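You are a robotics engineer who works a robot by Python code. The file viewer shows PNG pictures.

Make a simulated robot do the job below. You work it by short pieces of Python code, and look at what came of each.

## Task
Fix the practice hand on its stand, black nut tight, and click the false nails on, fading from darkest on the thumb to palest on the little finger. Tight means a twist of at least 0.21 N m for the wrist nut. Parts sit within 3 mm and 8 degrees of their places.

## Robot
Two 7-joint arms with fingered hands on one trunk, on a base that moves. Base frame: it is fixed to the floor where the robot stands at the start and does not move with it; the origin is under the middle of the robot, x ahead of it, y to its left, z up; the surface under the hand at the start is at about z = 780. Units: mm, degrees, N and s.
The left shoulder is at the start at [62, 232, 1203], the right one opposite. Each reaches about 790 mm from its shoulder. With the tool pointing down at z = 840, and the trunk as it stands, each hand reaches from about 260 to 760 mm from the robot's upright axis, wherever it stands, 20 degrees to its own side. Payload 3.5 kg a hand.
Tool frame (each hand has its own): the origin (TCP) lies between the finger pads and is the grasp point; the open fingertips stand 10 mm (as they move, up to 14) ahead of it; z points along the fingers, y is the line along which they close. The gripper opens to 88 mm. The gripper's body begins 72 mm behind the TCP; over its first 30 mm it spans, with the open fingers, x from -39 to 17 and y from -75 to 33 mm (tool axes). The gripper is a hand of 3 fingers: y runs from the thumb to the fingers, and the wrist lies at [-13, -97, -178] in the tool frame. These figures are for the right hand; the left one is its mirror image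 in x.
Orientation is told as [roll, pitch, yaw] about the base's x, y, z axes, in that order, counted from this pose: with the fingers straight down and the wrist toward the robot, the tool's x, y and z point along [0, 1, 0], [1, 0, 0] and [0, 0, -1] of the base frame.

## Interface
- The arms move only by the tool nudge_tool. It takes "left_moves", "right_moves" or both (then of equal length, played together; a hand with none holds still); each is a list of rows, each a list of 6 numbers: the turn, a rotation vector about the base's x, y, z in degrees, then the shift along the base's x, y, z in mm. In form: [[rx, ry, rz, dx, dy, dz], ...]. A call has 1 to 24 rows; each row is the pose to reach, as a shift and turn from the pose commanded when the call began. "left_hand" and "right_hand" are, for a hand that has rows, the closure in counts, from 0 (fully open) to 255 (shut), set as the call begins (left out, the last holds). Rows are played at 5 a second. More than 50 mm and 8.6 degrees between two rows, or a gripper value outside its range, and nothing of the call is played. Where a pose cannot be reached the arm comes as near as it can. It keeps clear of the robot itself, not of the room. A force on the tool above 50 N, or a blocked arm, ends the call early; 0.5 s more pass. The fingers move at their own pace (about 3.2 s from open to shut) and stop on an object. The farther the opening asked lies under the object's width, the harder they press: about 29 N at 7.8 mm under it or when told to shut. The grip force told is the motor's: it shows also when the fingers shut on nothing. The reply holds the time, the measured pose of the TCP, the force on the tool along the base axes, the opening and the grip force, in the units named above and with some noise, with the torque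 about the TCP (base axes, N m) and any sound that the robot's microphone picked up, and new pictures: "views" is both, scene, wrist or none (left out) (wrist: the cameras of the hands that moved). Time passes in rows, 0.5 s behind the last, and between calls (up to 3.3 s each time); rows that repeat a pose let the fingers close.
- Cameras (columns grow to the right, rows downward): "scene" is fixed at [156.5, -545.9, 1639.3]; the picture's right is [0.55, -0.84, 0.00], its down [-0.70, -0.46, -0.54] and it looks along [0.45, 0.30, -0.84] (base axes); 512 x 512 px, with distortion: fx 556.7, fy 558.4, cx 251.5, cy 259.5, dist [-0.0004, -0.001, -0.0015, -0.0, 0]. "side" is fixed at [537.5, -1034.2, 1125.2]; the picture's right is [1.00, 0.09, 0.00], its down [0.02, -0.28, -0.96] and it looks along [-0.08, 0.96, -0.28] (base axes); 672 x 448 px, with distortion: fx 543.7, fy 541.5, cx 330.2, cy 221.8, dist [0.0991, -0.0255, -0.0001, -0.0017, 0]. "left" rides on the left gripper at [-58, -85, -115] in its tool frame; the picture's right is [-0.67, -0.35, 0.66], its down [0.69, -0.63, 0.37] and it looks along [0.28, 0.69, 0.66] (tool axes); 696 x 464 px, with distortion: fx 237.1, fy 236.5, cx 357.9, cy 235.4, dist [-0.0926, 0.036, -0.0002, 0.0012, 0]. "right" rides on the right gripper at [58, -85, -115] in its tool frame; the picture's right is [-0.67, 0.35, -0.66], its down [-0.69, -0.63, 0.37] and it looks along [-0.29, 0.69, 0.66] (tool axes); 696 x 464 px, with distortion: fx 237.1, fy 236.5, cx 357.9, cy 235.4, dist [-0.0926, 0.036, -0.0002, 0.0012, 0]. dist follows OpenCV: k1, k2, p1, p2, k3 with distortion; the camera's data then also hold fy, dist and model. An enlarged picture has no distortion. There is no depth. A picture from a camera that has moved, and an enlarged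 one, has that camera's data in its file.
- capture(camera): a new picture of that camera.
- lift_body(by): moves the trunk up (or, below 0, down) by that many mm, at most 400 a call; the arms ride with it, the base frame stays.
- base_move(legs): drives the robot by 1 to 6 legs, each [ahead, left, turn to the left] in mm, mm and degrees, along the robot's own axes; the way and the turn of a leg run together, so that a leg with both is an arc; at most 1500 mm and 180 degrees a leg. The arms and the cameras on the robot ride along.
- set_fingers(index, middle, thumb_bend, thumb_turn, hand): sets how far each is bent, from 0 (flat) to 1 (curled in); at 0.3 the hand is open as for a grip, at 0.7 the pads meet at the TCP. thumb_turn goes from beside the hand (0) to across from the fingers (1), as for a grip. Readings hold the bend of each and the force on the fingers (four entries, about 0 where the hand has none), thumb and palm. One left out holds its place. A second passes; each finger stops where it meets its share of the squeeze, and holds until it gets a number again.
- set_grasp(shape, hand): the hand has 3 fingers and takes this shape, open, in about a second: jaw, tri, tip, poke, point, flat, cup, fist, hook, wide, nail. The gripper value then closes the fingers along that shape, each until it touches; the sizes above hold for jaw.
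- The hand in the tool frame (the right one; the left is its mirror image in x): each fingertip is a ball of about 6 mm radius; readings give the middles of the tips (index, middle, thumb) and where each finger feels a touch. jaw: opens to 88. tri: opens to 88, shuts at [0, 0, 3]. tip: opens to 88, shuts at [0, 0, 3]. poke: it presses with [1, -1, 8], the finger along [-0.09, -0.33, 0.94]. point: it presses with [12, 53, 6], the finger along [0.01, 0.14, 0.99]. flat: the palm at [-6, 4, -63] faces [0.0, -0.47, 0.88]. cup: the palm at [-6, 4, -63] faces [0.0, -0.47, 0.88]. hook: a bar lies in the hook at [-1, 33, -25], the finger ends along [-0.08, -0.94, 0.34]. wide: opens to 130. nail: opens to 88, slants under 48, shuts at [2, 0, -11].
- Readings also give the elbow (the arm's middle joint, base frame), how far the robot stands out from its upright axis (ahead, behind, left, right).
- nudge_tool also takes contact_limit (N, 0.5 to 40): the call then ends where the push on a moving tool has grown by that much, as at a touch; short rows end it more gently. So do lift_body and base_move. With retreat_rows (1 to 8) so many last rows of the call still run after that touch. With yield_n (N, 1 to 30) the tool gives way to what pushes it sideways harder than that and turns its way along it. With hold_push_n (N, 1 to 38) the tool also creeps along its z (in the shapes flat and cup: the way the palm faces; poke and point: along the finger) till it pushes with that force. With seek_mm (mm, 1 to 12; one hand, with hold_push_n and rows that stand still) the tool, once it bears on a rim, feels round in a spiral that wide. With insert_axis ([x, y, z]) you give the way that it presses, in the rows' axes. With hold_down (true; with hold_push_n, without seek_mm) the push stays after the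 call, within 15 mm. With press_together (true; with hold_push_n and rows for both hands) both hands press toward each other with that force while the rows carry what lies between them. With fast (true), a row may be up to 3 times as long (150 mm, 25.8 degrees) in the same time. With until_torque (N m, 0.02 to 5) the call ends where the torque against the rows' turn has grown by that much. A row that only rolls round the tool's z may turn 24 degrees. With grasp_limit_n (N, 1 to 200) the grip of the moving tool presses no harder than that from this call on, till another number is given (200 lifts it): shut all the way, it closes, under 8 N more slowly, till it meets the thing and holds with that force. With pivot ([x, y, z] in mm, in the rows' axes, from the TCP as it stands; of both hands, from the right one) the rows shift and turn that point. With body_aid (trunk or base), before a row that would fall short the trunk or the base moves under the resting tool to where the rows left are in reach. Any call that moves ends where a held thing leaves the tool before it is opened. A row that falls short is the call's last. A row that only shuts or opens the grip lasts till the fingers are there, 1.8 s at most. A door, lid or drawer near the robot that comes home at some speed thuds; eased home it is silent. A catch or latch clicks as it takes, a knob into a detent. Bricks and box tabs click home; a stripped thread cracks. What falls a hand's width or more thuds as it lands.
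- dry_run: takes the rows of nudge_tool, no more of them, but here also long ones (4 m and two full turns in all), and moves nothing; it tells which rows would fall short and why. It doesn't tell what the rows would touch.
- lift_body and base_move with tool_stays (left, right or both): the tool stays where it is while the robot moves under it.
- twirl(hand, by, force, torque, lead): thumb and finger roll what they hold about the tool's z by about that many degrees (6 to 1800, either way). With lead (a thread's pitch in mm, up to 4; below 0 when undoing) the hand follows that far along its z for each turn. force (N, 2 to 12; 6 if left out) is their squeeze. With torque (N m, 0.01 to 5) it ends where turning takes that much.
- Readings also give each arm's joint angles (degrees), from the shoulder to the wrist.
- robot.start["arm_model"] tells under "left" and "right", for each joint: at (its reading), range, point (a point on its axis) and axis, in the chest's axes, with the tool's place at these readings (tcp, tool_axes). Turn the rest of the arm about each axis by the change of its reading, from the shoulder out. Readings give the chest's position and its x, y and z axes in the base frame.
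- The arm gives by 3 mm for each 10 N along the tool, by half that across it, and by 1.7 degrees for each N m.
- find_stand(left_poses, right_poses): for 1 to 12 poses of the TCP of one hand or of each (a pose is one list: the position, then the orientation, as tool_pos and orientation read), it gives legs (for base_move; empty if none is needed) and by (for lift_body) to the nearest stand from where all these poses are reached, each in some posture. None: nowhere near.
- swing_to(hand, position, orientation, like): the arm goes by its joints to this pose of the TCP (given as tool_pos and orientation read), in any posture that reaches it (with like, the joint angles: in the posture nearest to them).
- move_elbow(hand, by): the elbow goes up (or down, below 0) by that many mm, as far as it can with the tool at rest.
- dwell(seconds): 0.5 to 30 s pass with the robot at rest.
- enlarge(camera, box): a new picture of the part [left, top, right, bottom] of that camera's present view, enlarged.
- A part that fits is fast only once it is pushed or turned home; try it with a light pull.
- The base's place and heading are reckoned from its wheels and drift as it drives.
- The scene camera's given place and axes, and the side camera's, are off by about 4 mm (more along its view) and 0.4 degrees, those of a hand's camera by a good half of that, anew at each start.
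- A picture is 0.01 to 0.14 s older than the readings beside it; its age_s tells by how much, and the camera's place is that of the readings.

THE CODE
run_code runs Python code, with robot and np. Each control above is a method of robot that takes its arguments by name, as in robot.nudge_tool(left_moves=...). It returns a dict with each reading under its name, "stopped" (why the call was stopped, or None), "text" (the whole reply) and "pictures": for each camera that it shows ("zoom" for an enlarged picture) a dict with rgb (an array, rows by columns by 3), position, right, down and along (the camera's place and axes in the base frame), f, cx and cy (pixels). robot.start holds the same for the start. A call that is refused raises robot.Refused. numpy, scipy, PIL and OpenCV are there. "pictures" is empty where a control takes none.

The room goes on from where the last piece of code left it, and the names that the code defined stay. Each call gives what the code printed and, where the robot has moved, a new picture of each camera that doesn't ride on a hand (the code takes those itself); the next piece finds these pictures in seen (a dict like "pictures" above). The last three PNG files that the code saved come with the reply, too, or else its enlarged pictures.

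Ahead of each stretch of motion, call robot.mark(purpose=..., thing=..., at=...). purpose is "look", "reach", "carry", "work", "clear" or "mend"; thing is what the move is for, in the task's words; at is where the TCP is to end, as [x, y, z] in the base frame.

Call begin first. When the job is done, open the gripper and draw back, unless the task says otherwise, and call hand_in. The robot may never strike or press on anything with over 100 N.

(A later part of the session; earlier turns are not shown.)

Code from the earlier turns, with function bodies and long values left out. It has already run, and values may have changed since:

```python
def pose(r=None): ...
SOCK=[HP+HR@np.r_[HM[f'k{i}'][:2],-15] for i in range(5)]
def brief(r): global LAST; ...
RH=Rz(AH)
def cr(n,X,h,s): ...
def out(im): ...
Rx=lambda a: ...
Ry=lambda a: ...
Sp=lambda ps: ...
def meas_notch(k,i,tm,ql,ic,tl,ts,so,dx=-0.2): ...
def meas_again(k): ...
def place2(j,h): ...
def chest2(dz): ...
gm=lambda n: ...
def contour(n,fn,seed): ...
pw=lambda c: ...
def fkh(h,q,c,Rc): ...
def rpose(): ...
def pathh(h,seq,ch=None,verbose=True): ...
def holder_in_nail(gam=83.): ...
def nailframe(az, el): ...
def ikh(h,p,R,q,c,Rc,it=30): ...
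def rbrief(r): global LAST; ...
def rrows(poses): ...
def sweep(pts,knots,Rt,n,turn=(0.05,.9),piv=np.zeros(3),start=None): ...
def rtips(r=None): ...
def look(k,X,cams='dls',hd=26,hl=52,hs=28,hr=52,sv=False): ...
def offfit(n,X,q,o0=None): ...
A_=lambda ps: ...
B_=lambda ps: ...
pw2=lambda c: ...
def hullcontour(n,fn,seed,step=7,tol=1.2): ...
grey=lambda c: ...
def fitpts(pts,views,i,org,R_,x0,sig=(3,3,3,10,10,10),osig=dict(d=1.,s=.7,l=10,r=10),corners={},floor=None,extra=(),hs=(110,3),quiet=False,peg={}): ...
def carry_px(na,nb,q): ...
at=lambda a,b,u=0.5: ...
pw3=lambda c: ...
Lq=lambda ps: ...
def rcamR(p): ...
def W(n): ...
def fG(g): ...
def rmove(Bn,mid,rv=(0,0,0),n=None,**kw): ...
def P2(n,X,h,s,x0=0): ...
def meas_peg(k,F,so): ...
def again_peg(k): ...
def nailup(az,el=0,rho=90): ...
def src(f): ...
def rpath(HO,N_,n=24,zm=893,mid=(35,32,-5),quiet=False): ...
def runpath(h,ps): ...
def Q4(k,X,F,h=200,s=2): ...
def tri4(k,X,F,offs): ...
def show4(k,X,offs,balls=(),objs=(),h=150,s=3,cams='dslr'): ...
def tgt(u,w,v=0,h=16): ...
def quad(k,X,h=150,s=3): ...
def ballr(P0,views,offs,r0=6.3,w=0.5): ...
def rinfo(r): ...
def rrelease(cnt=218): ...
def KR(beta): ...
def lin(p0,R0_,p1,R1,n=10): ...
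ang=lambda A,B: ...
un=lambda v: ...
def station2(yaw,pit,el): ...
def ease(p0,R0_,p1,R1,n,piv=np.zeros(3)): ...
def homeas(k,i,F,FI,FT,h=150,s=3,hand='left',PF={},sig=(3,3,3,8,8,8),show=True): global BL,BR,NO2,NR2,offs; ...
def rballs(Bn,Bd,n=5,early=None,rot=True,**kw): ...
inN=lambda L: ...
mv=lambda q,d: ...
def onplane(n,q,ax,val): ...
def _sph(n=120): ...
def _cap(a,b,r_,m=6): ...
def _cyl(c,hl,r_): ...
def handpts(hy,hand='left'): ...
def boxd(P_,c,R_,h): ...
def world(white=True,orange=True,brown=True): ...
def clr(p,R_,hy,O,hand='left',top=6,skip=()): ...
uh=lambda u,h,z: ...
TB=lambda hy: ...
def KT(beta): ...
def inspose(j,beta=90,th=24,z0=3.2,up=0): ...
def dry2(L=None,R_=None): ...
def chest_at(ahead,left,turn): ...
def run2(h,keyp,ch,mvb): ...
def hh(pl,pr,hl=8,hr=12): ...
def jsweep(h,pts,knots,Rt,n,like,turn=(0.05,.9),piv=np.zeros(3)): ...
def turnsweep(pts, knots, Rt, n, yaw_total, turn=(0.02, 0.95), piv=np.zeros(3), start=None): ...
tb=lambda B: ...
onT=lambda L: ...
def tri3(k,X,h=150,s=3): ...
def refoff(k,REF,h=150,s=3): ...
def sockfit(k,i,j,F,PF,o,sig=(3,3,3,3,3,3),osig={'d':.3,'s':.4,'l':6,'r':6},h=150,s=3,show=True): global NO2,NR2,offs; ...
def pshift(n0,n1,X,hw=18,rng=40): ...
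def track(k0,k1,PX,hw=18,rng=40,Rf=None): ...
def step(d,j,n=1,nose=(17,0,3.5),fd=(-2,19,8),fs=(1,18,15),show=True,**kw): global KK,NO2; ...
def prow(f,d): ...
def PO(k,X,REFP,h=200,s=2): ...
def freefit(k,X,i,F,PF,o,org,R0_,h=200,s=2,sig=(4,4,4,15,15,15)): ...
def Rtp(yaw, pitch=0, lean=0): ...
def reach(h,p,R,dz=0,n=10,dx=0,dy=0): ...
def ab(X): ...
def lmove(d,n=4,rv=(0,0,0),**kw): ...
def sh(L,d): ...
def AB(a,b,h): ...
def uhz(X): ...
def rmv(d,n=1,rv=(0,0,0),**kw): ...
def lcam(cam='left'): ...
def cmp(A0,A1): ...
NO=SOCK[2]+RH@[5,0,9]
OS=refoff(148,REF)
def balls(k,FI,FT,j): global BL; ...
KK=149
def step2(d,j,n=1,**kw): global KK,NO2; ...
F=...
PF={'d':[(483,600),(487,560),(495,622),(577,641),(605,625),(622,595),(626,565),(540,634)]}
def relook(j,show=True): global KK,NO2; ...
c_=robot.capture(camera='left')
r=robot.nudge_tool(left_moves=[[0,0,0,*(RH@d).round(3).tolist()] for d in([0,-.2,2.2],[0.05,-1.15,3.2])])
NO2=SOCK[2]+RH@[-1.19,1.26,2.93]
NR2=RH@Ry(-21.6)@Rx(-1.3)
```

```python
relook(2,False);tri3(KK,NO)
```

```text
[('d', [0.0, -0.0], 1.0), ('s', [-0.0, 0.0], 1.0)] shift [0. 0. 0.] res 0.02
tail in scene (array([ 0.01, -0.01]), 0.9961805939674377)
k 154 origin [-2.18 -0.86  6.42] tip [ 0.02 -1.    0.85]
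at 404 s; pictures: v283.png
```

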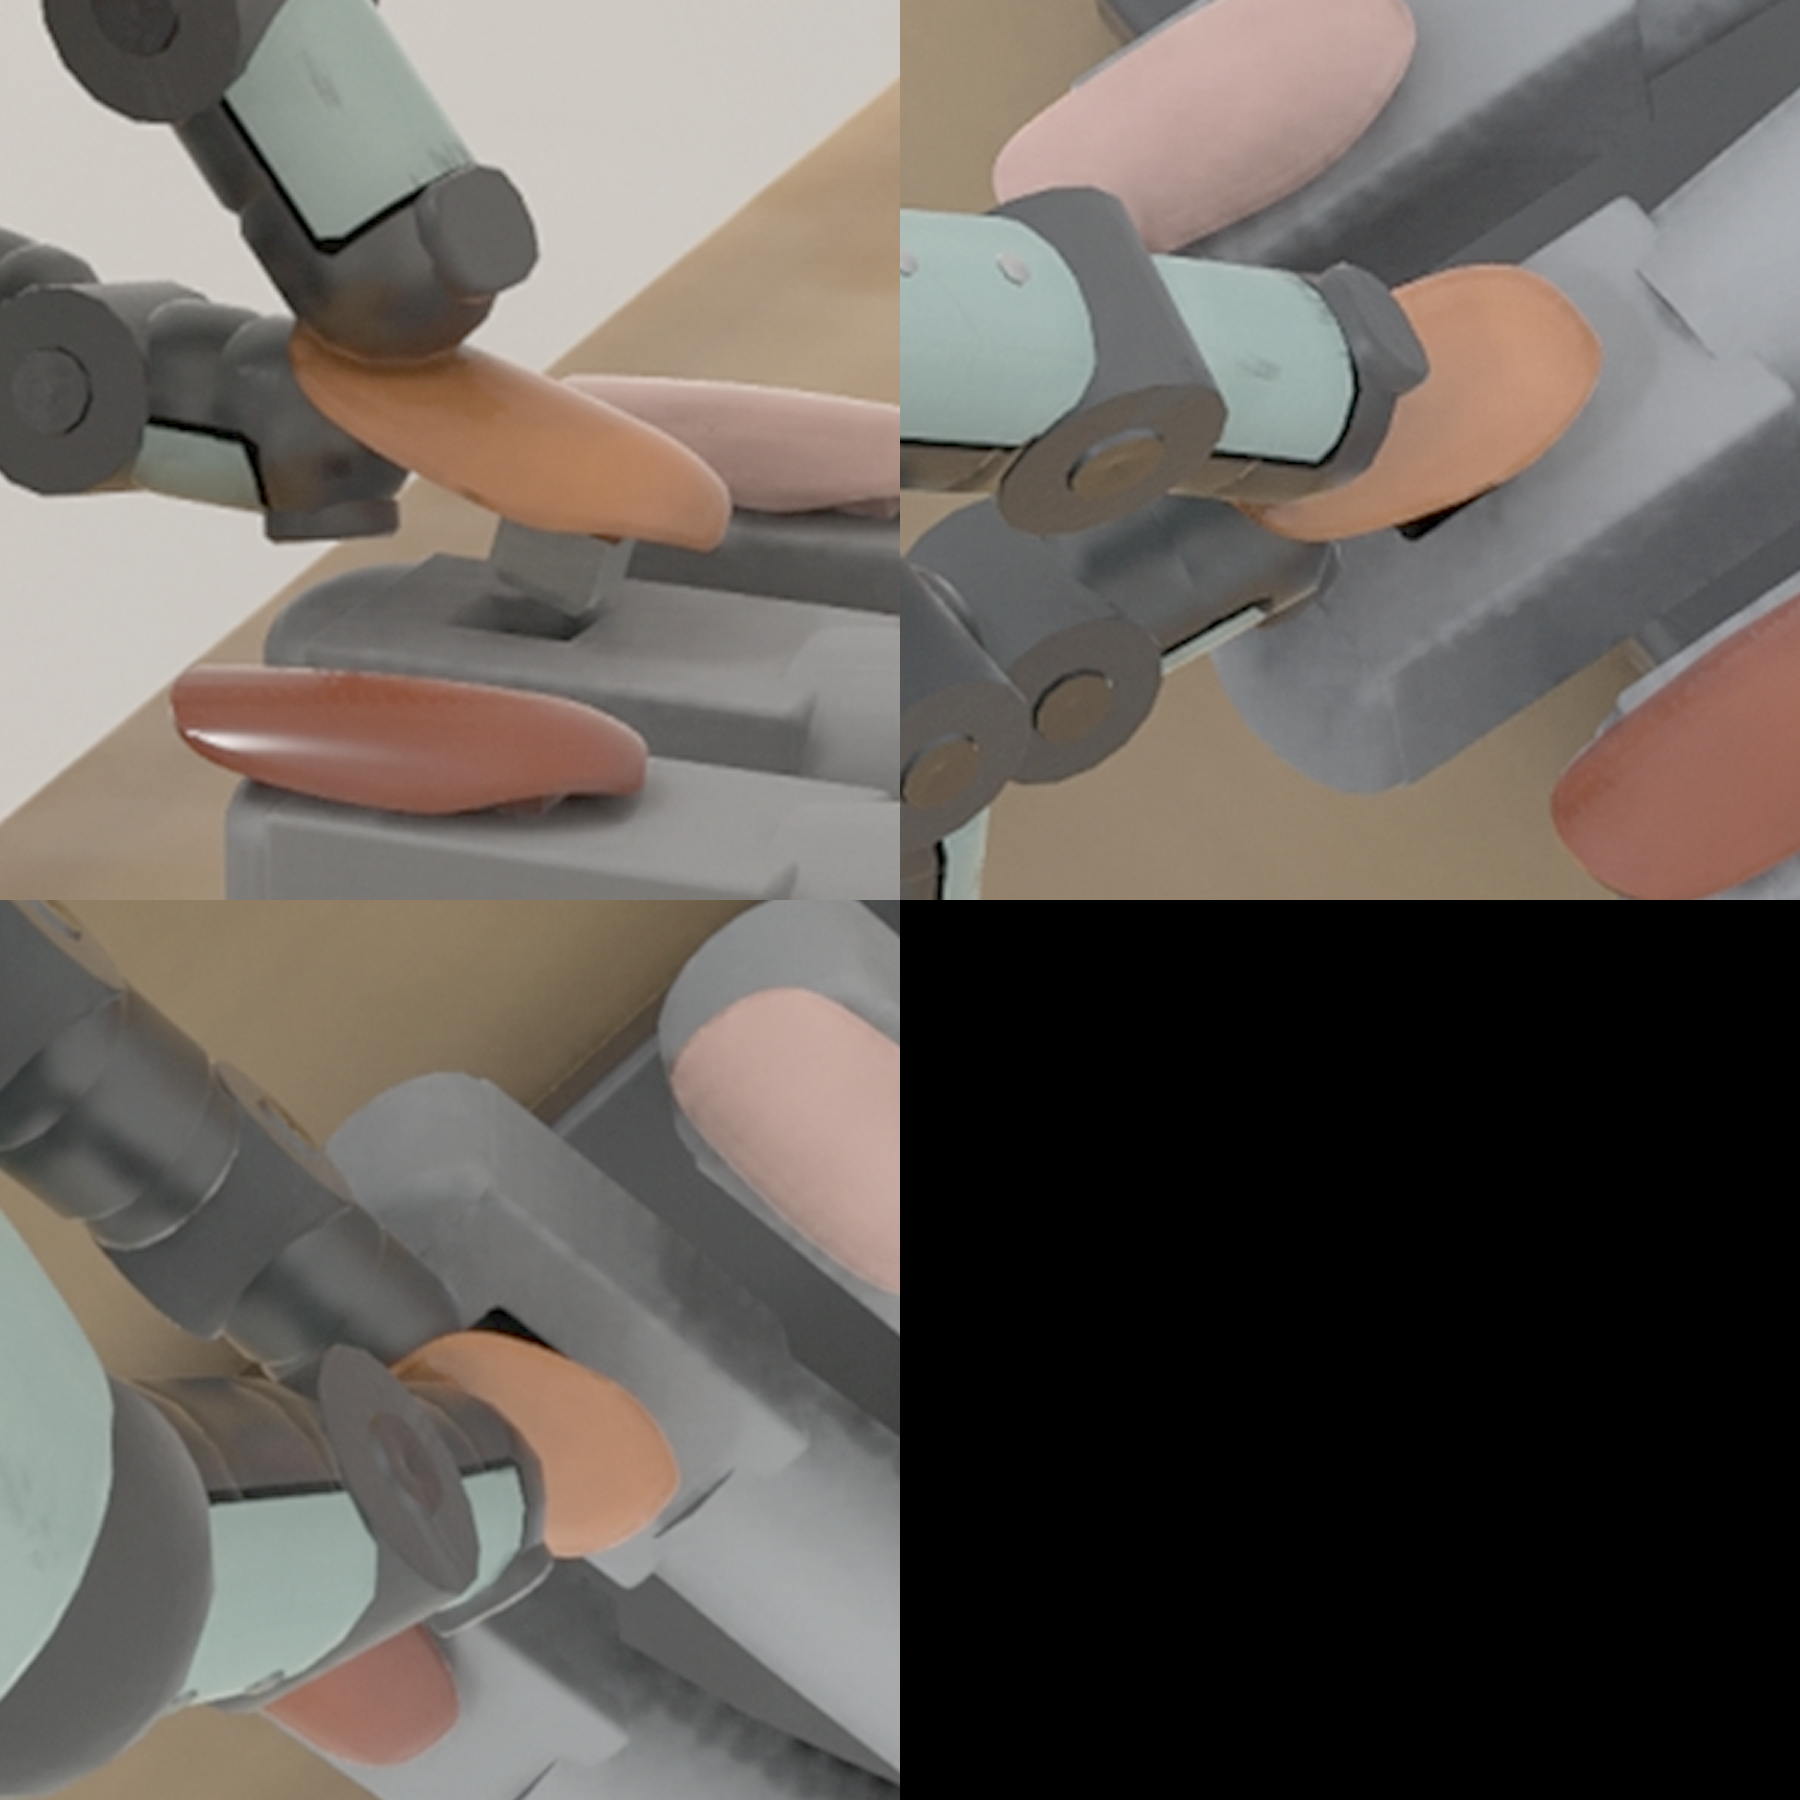

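```python
OS.update(refoff(154,{'l':[((497,1305),2,(3.6,-2.5))]}))
NR2=RH@Ry(-18)@Rx(-1.3)
F={'d':[(291,352),(297,385),(332,422),(395,462),(475,503),(540,533),(485,349),(575,388),(660,425),(708,462),(731,502),(726,538),(712,551)],
's':[(1400,288),(1455,269),(1505,265),(1550,283),(1585,320),(1602,355),(1588,403),(1550,452),(1500,490),(1430,520),(1360,539),(1305,541),(1262,525)],
'l':[(398,1362),(432,1338),(470,1331),(530,1343),(595,1372),(648,1412),(680,1475),(668,1510),(635,1542),(580,1558)]}
PF={'d':[(488,558),(496,525),(498,582),(575,616),(605,600),(622,575),(630,550),(535,600)]}
sockfit(154,0,2,F,PF,OS,sig=(2,2,2,2,3,2))
balls(154,{'d':[(400,485),(265,318)],'l':[(461,1320),(451,1290),(275,1378)]},{'d':[(300,322),(352,355),(397,361),(447,348),(490,309)],'s':[(1392,418),(1374,458),(1339,490)],'l':[(441,1384),(486,1399),(521,1434),(544,1489)]},2)
```

```text
l [ 3.32 16.19] [0. 0.]
nail [-0.24  0.04  0.87 -0.32 -0.38 -0.38] peg tip [-0.2   0.01 -5.13] cost 28.6 {'d154_n': [-0.6, 1.3], 's154_n': [0.5, 2.1], 'l154_n': [3.6, 21.0]}
IN SOCKET origin [-2.68 -0.8   7.18] peg tip [-0.79 -0.97  1.49] rpy [ -1.5  -18.39  -0.4 ]
TCP [12.82  0.52 19.69] nail in tool [-2.42  3.81 19.45]
balls in nail [[16.08  0.51 -2.05]
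 [14.88  0.31  9.61]] 
in socket [[13.23 -0.45 10.29]
 [ 8.42 -0.31 20.98]]
at 404 s; pictures: v284.png
```

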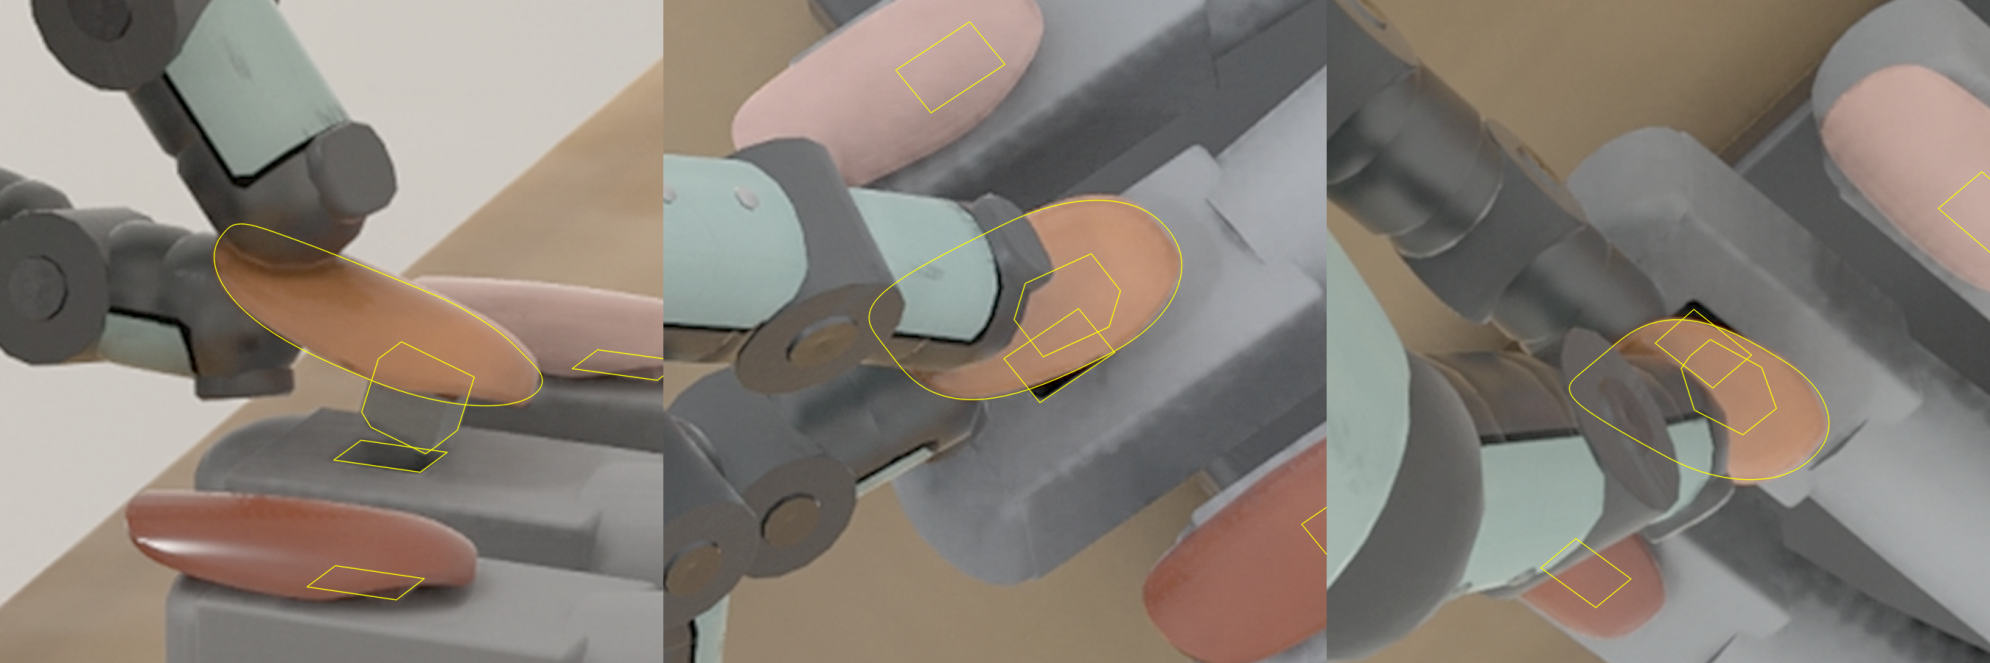

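```python
robot.mark(purpose='carry',thing='orange false nail',at=(pose()[0]+RH@[1.5,0.9,-4]).round(1).tolist())
step2([1.05,0.7,-0.9],2)
```

```text
t: 404.5 | tool_pos: [435.6, -228.3, 863.6] | orientation: [9.9, 62.3, 170.2] | wrist_force: [0.7, -0.3, 0.2] | ft_torque: [0.01, 0.0, 0.01] | finger_gap: 0.1 | gripper_force: 1.5 | finger forces: [2.3, 0.0, 0.0, 0.1, 2.3, 0.0] | fingertips: [[-1.4, 7.5, 3.5], [7.4, -2.9, -43.4], [0.9, -7.3, 2.9]] | touch: [[-0.4, 2.0, 4.1], -, [0.0, -1.7, 3.9]] | joint angles: [56.5, 62.5, -95.1, 133.5, 43.0, -78.4, -57.3]
[('d', [-9.0, 6.0], 1.0), ('s', [-2.1, 10.8], 1.0)] shift [ 1.23  1.   -0.93] res 0.22
tail in scene (array([-1.82, 10.82]), 0.9871624708175659)
k 155 origin [-1.45  0.2   6.25] tip [0.44 0.03 0.55]
at 404 s; pictures: scene, side, v285.png
```

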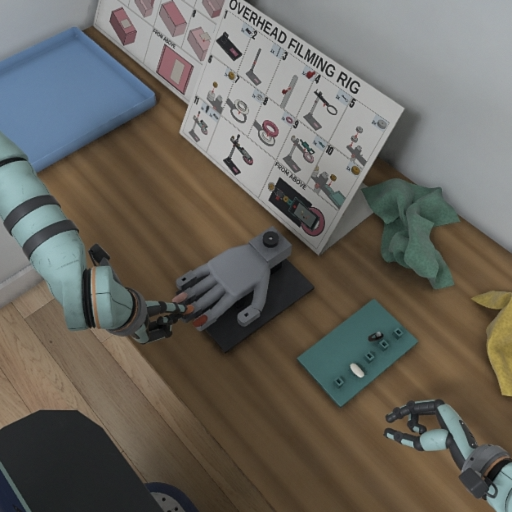

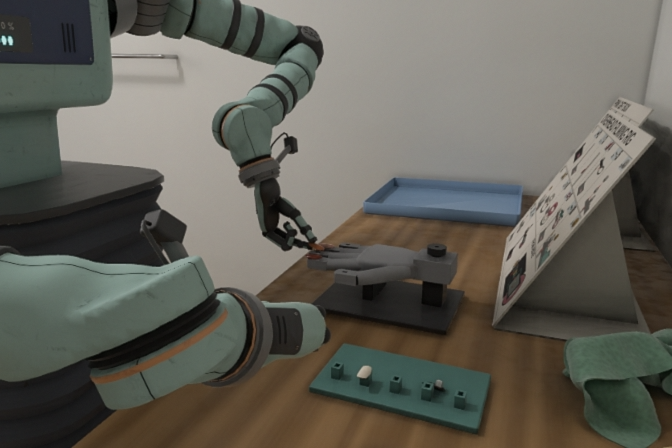

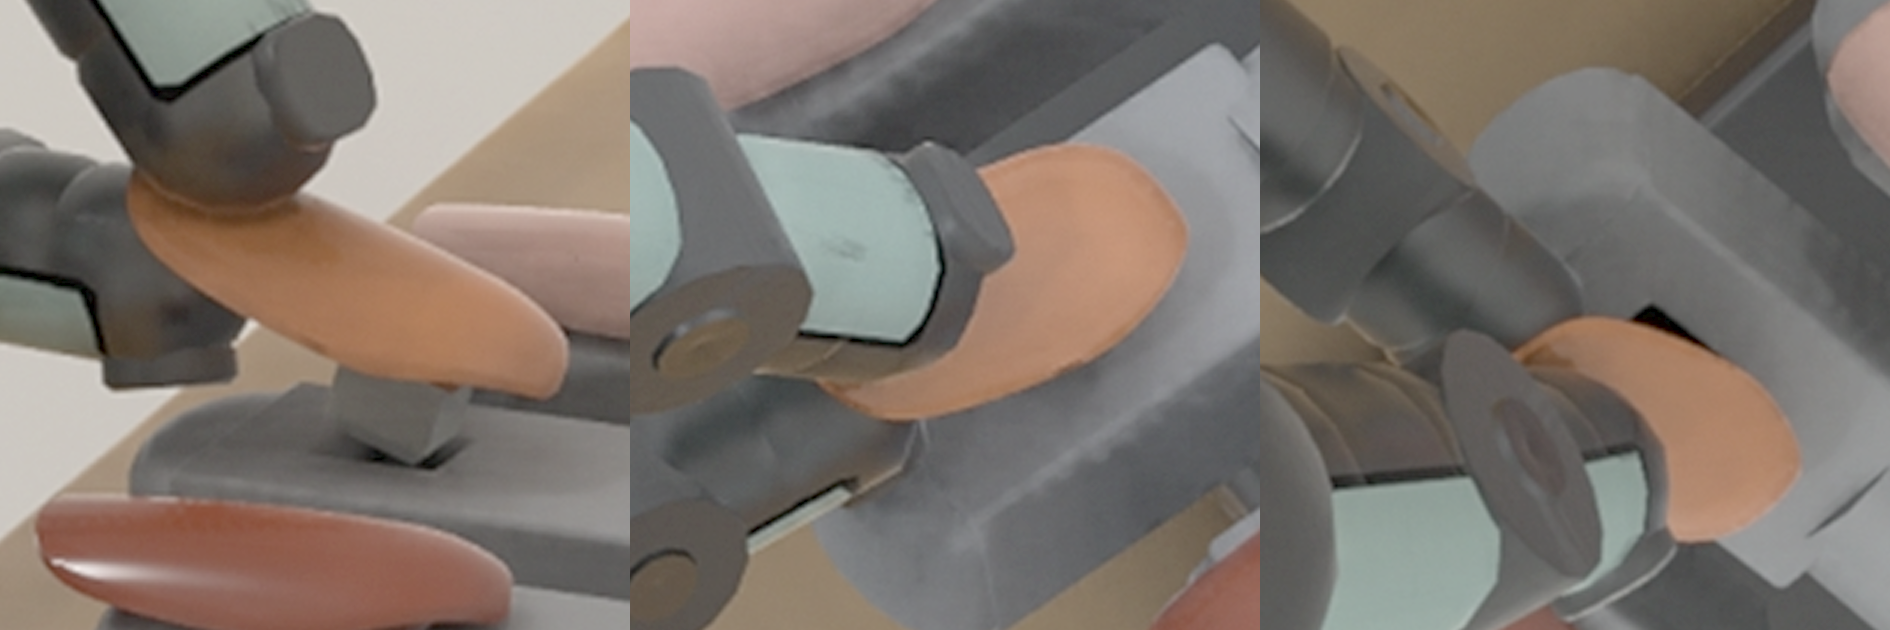

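```python
step2([0.0,-0.45,-1.4],2)
```

```text
t: 404.9 | tool_pos: [435.9, -228.1, 861.8] | orientation: [9.9, 62.3, 170.1] | wrist_force: [-0.3, -0.3, 0.1] | ft_torque: [-0.03, 0.02, -0.04] | finger_gap: 0.1 | gripper_force: 2.1 | finger forces: [2.3, 0.0, 0.0, 0.0, 2.3, 0.0] | fingertips: [[-1.4, 7.5, 3.5], [7.4, -2.9, -43.4], [0.9, -7.3, 2.9]] | touch: [[0.4, 2.0, 3.4], -, [0.1, -0.4, 4.0]] | joint angles: [56.3, 62.5, -95.1, 133.3, 42.7, -78.2, -57.4]
[('d', [-0.3, 6.8], 1.0), ('s', [-1.2, 2.5], 0.99)] shift [ 0.19 -0.35 -1.28] res 0.28
tail in scene (array([-1.01,  2.79]), 0.984222948551178)
k 156 origin [-1.27 -0.15  4.96] tip [ 0.62 -0.32 -0.73]
at 405 s; pictures: scene, side, v286.png
```

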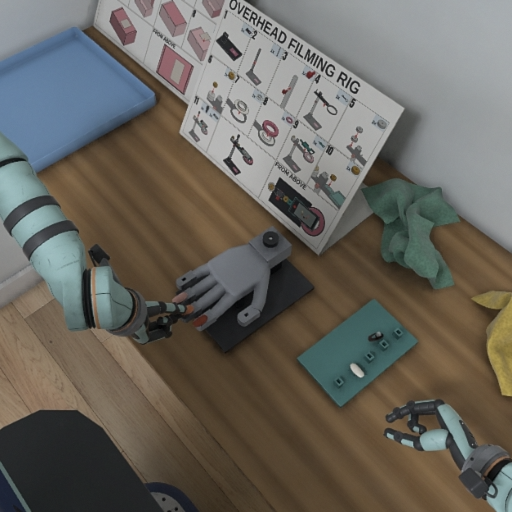

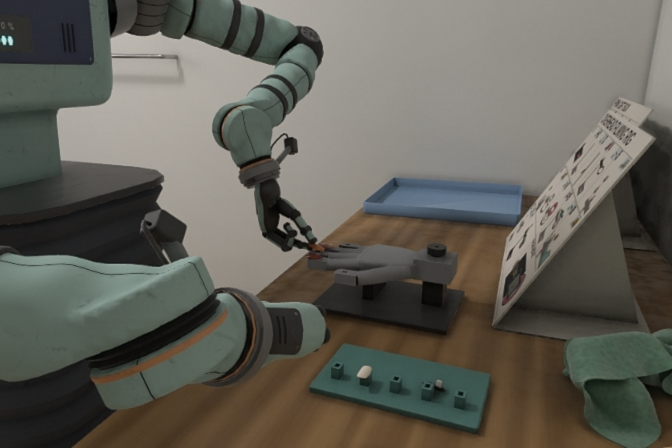

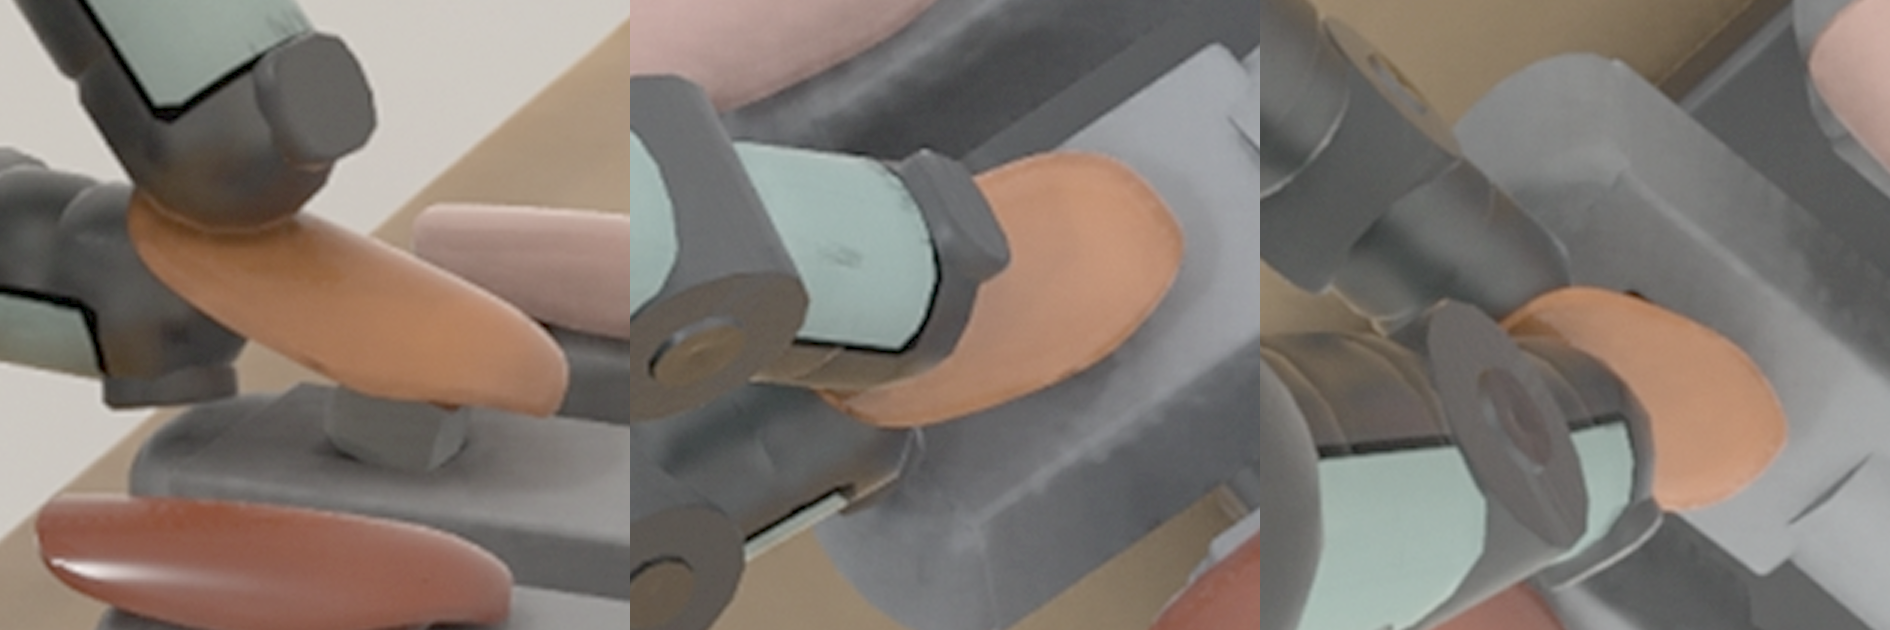

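```python
step2([0.0,0.1,-1.7],2)
```

```text
t: 405.4 | tool_pos: [437.7, -227.6, 860.0] | orientation: [9.8, 62.3, 170.1] | wrist_force: [-0.7, 0.6, -0.4] | ft_torque: [0.03, -0.02, 0.03] | finger_gap: 0.1 | gripper_force: 1.7 | finger forces: [2.4, 0.1, 0.1, 0.0, 2.5, 0.1] | fingertips: [[-0.7, 6.6, 4.1], [7.4, -2.9, -43.4], [0.9, -7.3, 2.9]] | touch: [[-0.7, 2.1, 3.3], -, [0.4, -1.2, 3.3]] | joint angles: [56.2, 62.4, -95.2, 133.0, 42.6, -78.0, -57.5]
[('d', [4.0, 6.1], 1.0), ('s', [3.5, 1.0], 0.98)] shift [-0.65 -0.04 -1.03] res 0.37
tail in scene (array([-0.28,  4.18]), 0.9757925271987915)
k 157 origin [-1.91 -0.19  3.93] tip [-0.02 -0.36 -1.76]
at 405 s; pictures: scene, side, v287.png
```

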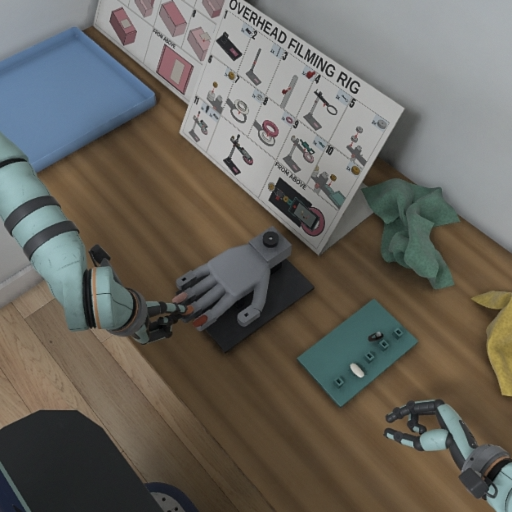

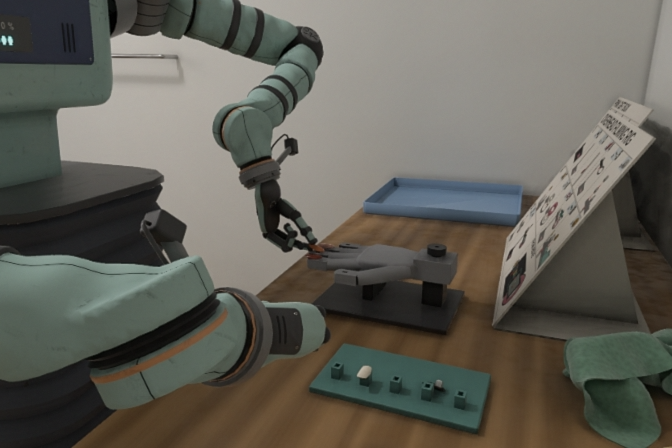

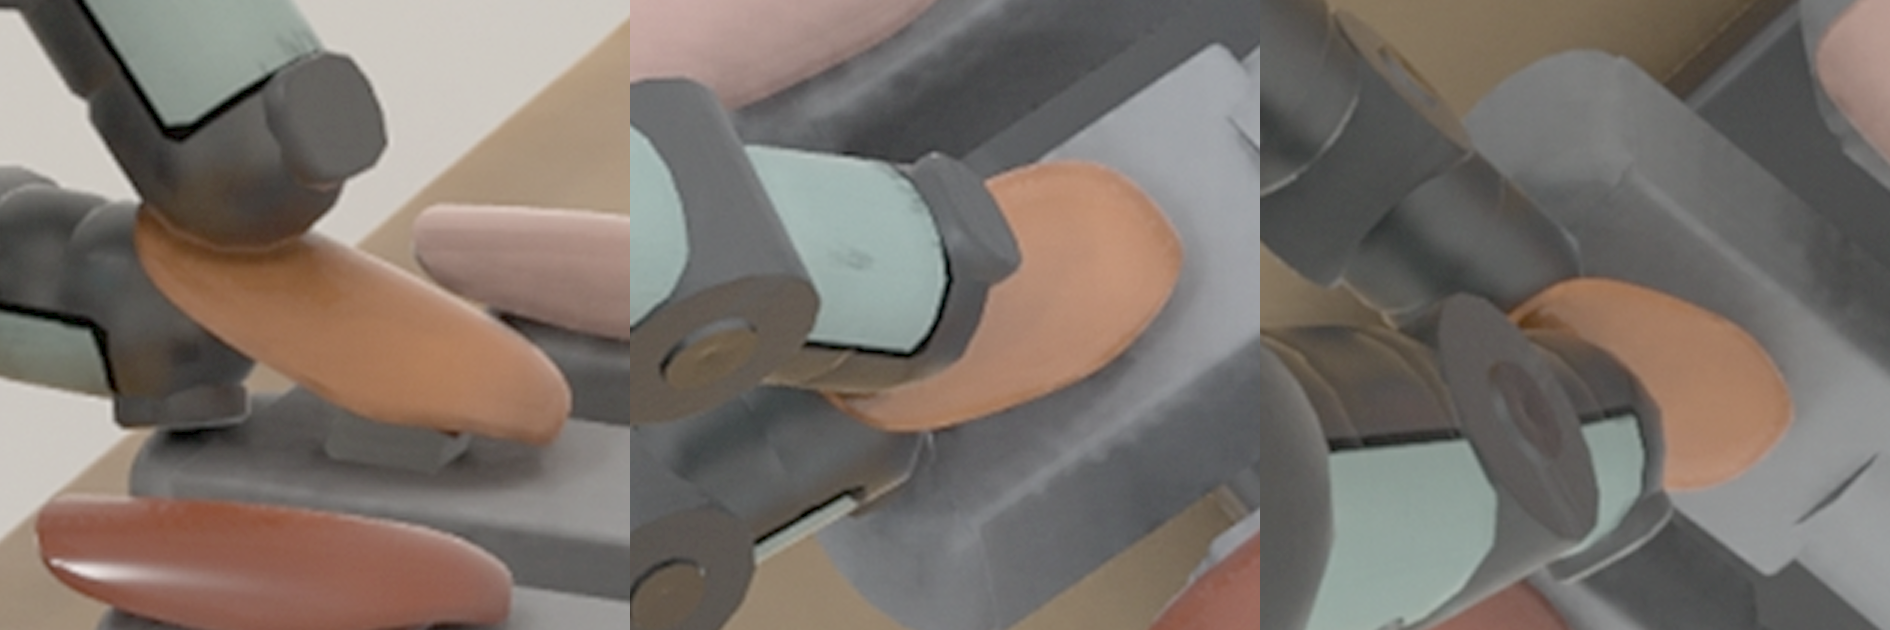

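```python
step2([0.55,0.1,-0.6],2)
```

```text
t: 405.8 | tool_pos: [437.2, -227.5, 859.7] | orientation: [9.9, 62.3, 170.2] | wrist_force: [0.9, 0.7, 0.0] | ft_torque: [0.0, 0.03, 0.0] | finger_gap: 0.1 | gripper_force: 1.6 | finger forces: [2.6, 0.0, 0.1, 0.1, 2.3, 0.0] | fingertips: [[-0.7, 6.6, 4.1], [7.4, -2.9, -43.4], [0.9, -7.3, 2.9]] | touch: [[-1.5, 2.9, 4.3], -, [0.5, -0.3, 4.6]] | joint angles: [56.2, 62.3, -95.2, 133.1, 42.5, -78.1, -57.4]
[('d', [-2.8, 1.2], 1.0), ('s', [-2.9, 3.0], 1.0)] shift [ 0.59 -0.03 -0.32] res 0.35
tail in scene (array([-0.08,  2.06]), 0.9907455444335938)
k 158 origin [-1.32 -0.22  3.61] tip [ 0.57 -0.39 -2.08]
at 406 s; pictures: scene, side, v288.png
```

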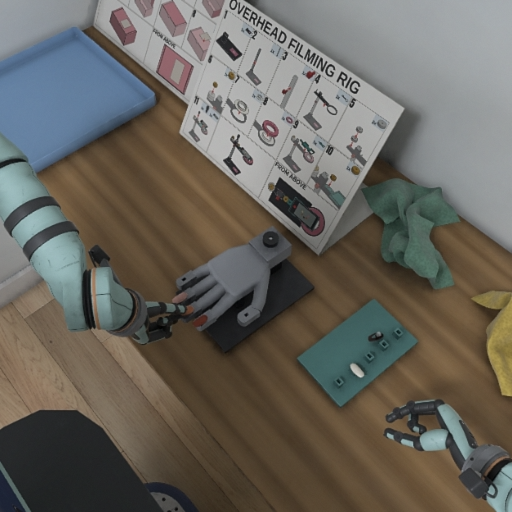

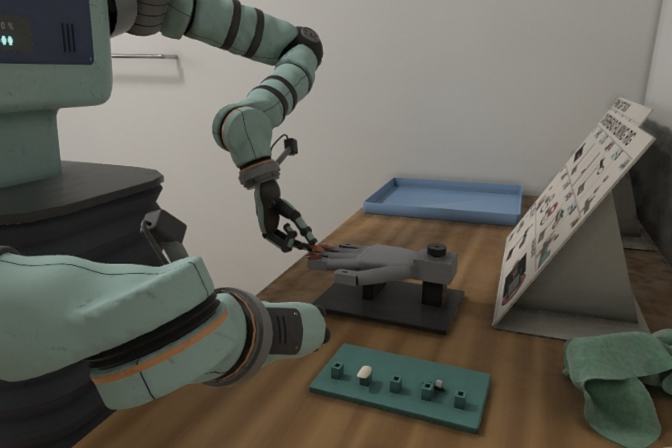

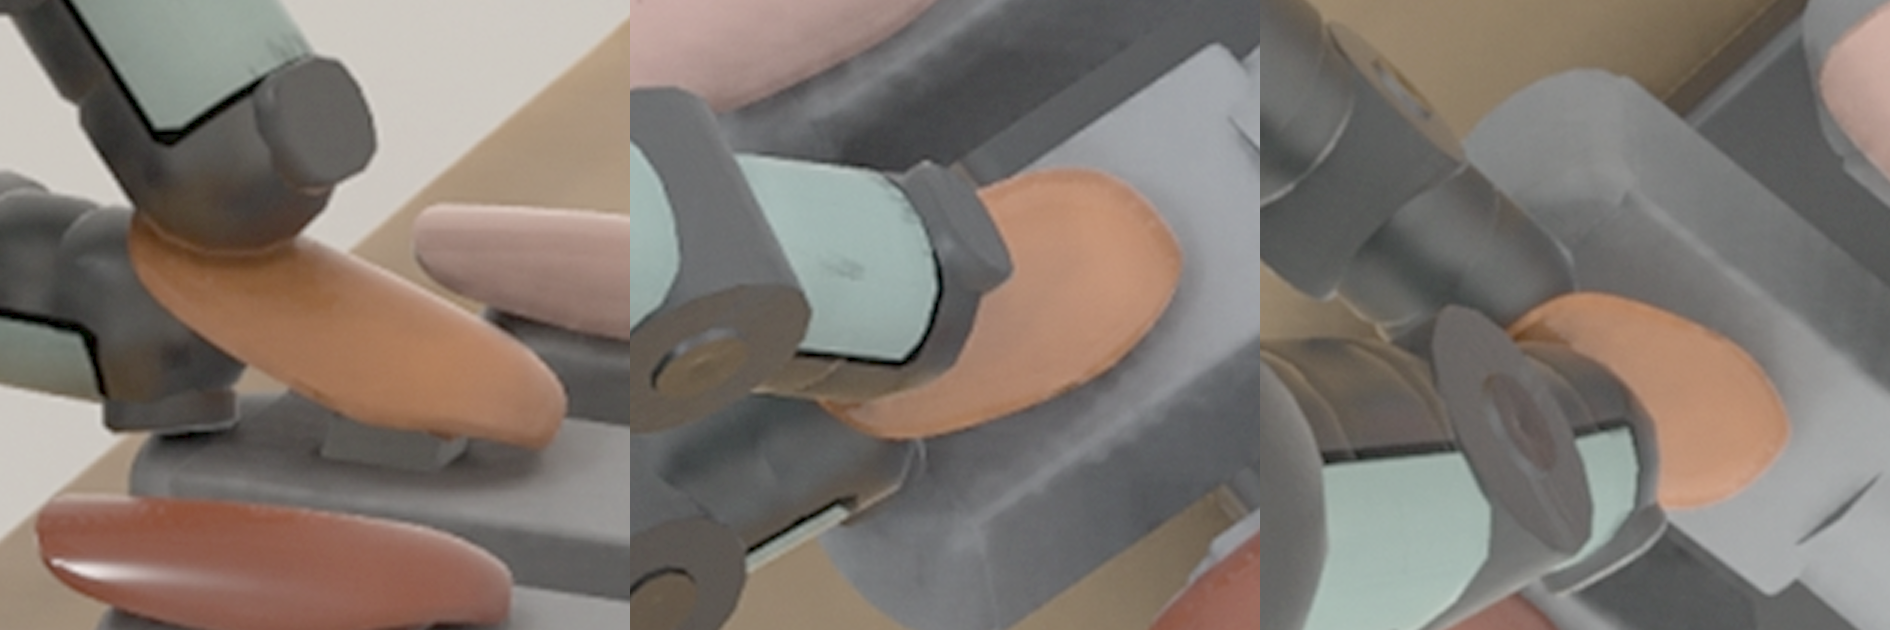

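```python
robot.mark(purpose='clear',thing='orange false nail',at=(pose()[0]+RH@[13,0,0]).round(1).tolist())
r=robot.nudge_tool(left_moves=[[0]*6],left_hand=241);brief(r)
KK+=1;look(KK,NO,'dls',hd=24,hs=28,hl=60);out(np.hstack([cr(f'{c}{KK}_n',NO-[0,0,2],105,3) for c in 'dsl']))
```

```text
t: 406.6 | tool_pos: [437.4, -229.1, 860.5] | orientation: [9.8, 62.3, 170.1] | wrist_force: [-0.3, 0.1, 0.7] | mean force: [0.14, -0.28, 0.84] | ft_torque: [0.01, 0.02, 0.0] | finger_gap: 3.2 | gripper_force: 0.0 | finger forces: [1.4, 0.0, 0.0, 0.0, 0.1, 0.0] | fingertips: [[-0.8, 6.6, 3.0], [7.4, -2.9, -43.4], [-0.2, -9.0, 3.2]] | touch: [[-3.3, 12.6, 6.6], -, -] | joint angles: [56.2, 62.3, -95.2, 133.1, 42.5, -78.1, -57.4]
at 407 s; pictures: scene, side, v289.png
```

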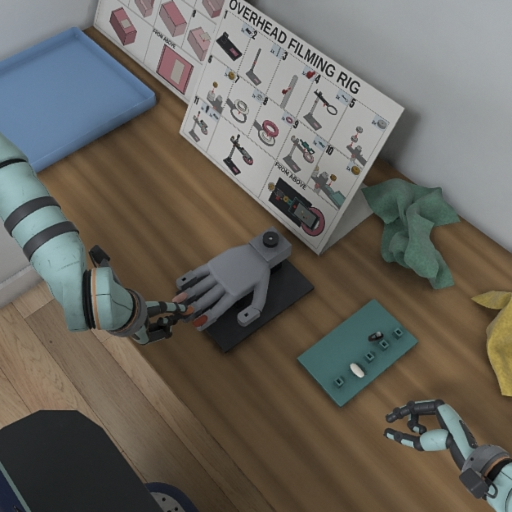

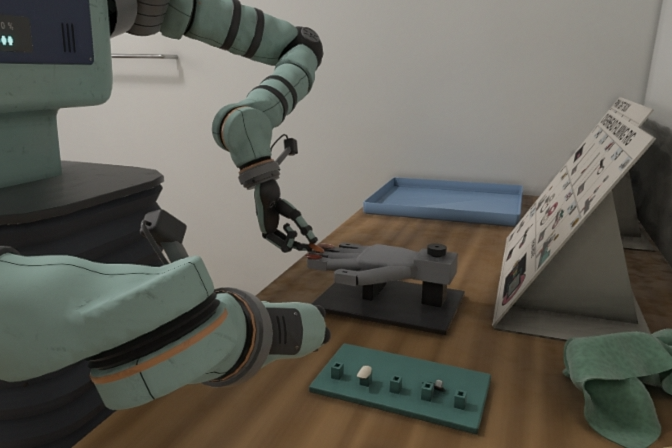

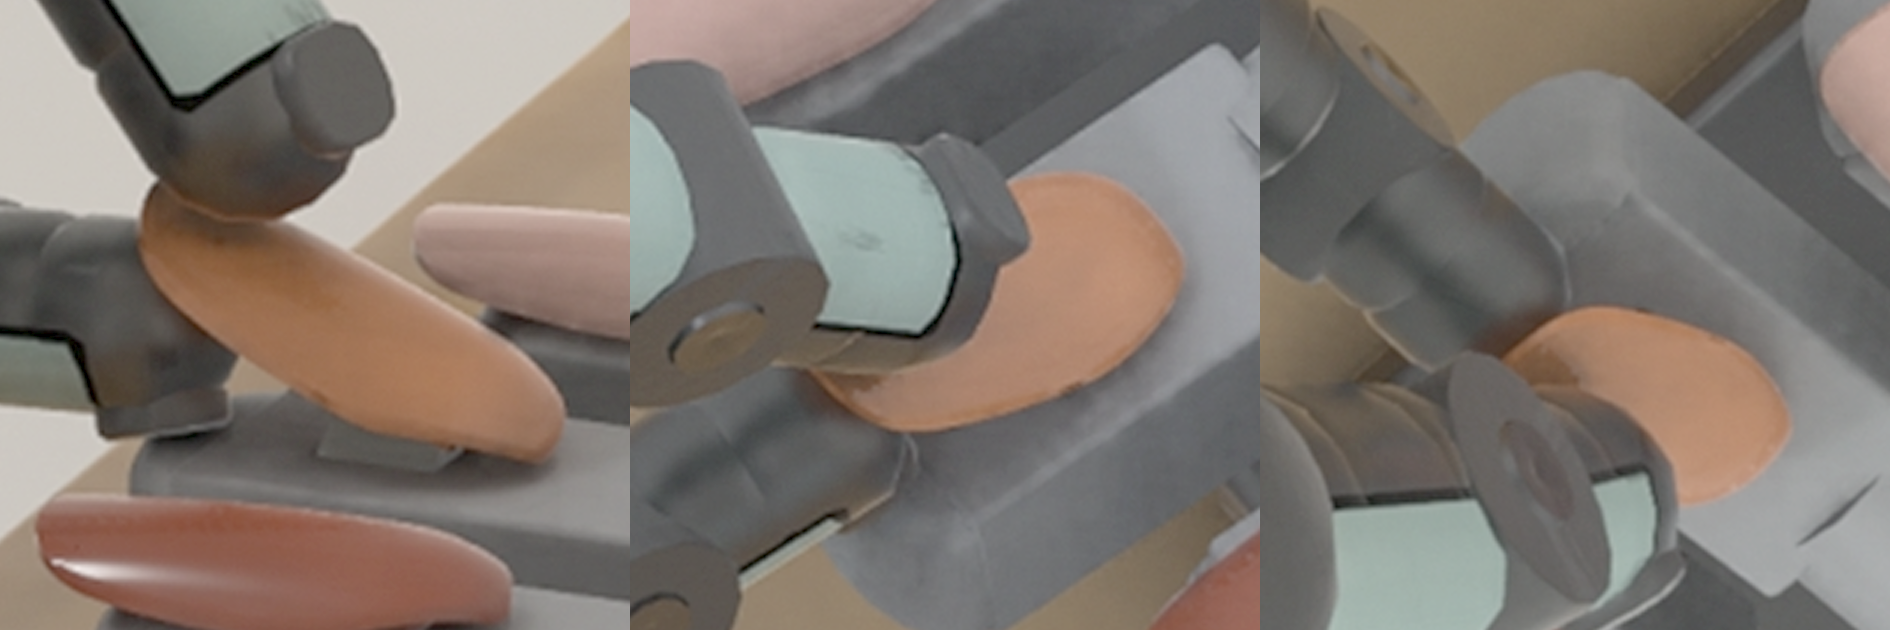

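```python
r=robot.nudge_tool(left_moves=[[0,0,0,*(RH@d).round(3).tolist()] for d in([0.3,0,.3],[2,0,.5],[5,0,.3],[9,0,0],[12,0,0])],left_hand=231);brief(r)
KK+=1;look(KK,NO,'dls',hd=24,hs=28,hl=60);out(np.hstack([cr(f'{c}{KK}_n',NO-[0,0,2],105,3) for c in 'dsl']))
```

```text
t: 408.4 | tool_pos: [424.7, -224.2, 859.7] | orientation: [9.9, 62.3, 170.1] | wrist_force: [0.2, -0.3, -0.5] | ft_torque: [0.01, 0.0, 0.01] | finger_gap: 6.6 | gripper_force: 0.1 | finger forces: [0.0, 0.0, 0.1, 0.0, 0.1, 0.0] | fingertips: [[-0.3, 10.0, 4.4], [6.3, -2.9, -40.0], [0.2, -11.5, 3.0]] | joint angles: [54.8, 62.6, -95.6, 134.9, 41.0, -79.9, -55.8]
at 408 s; pictures: scene, side, v290.png
```

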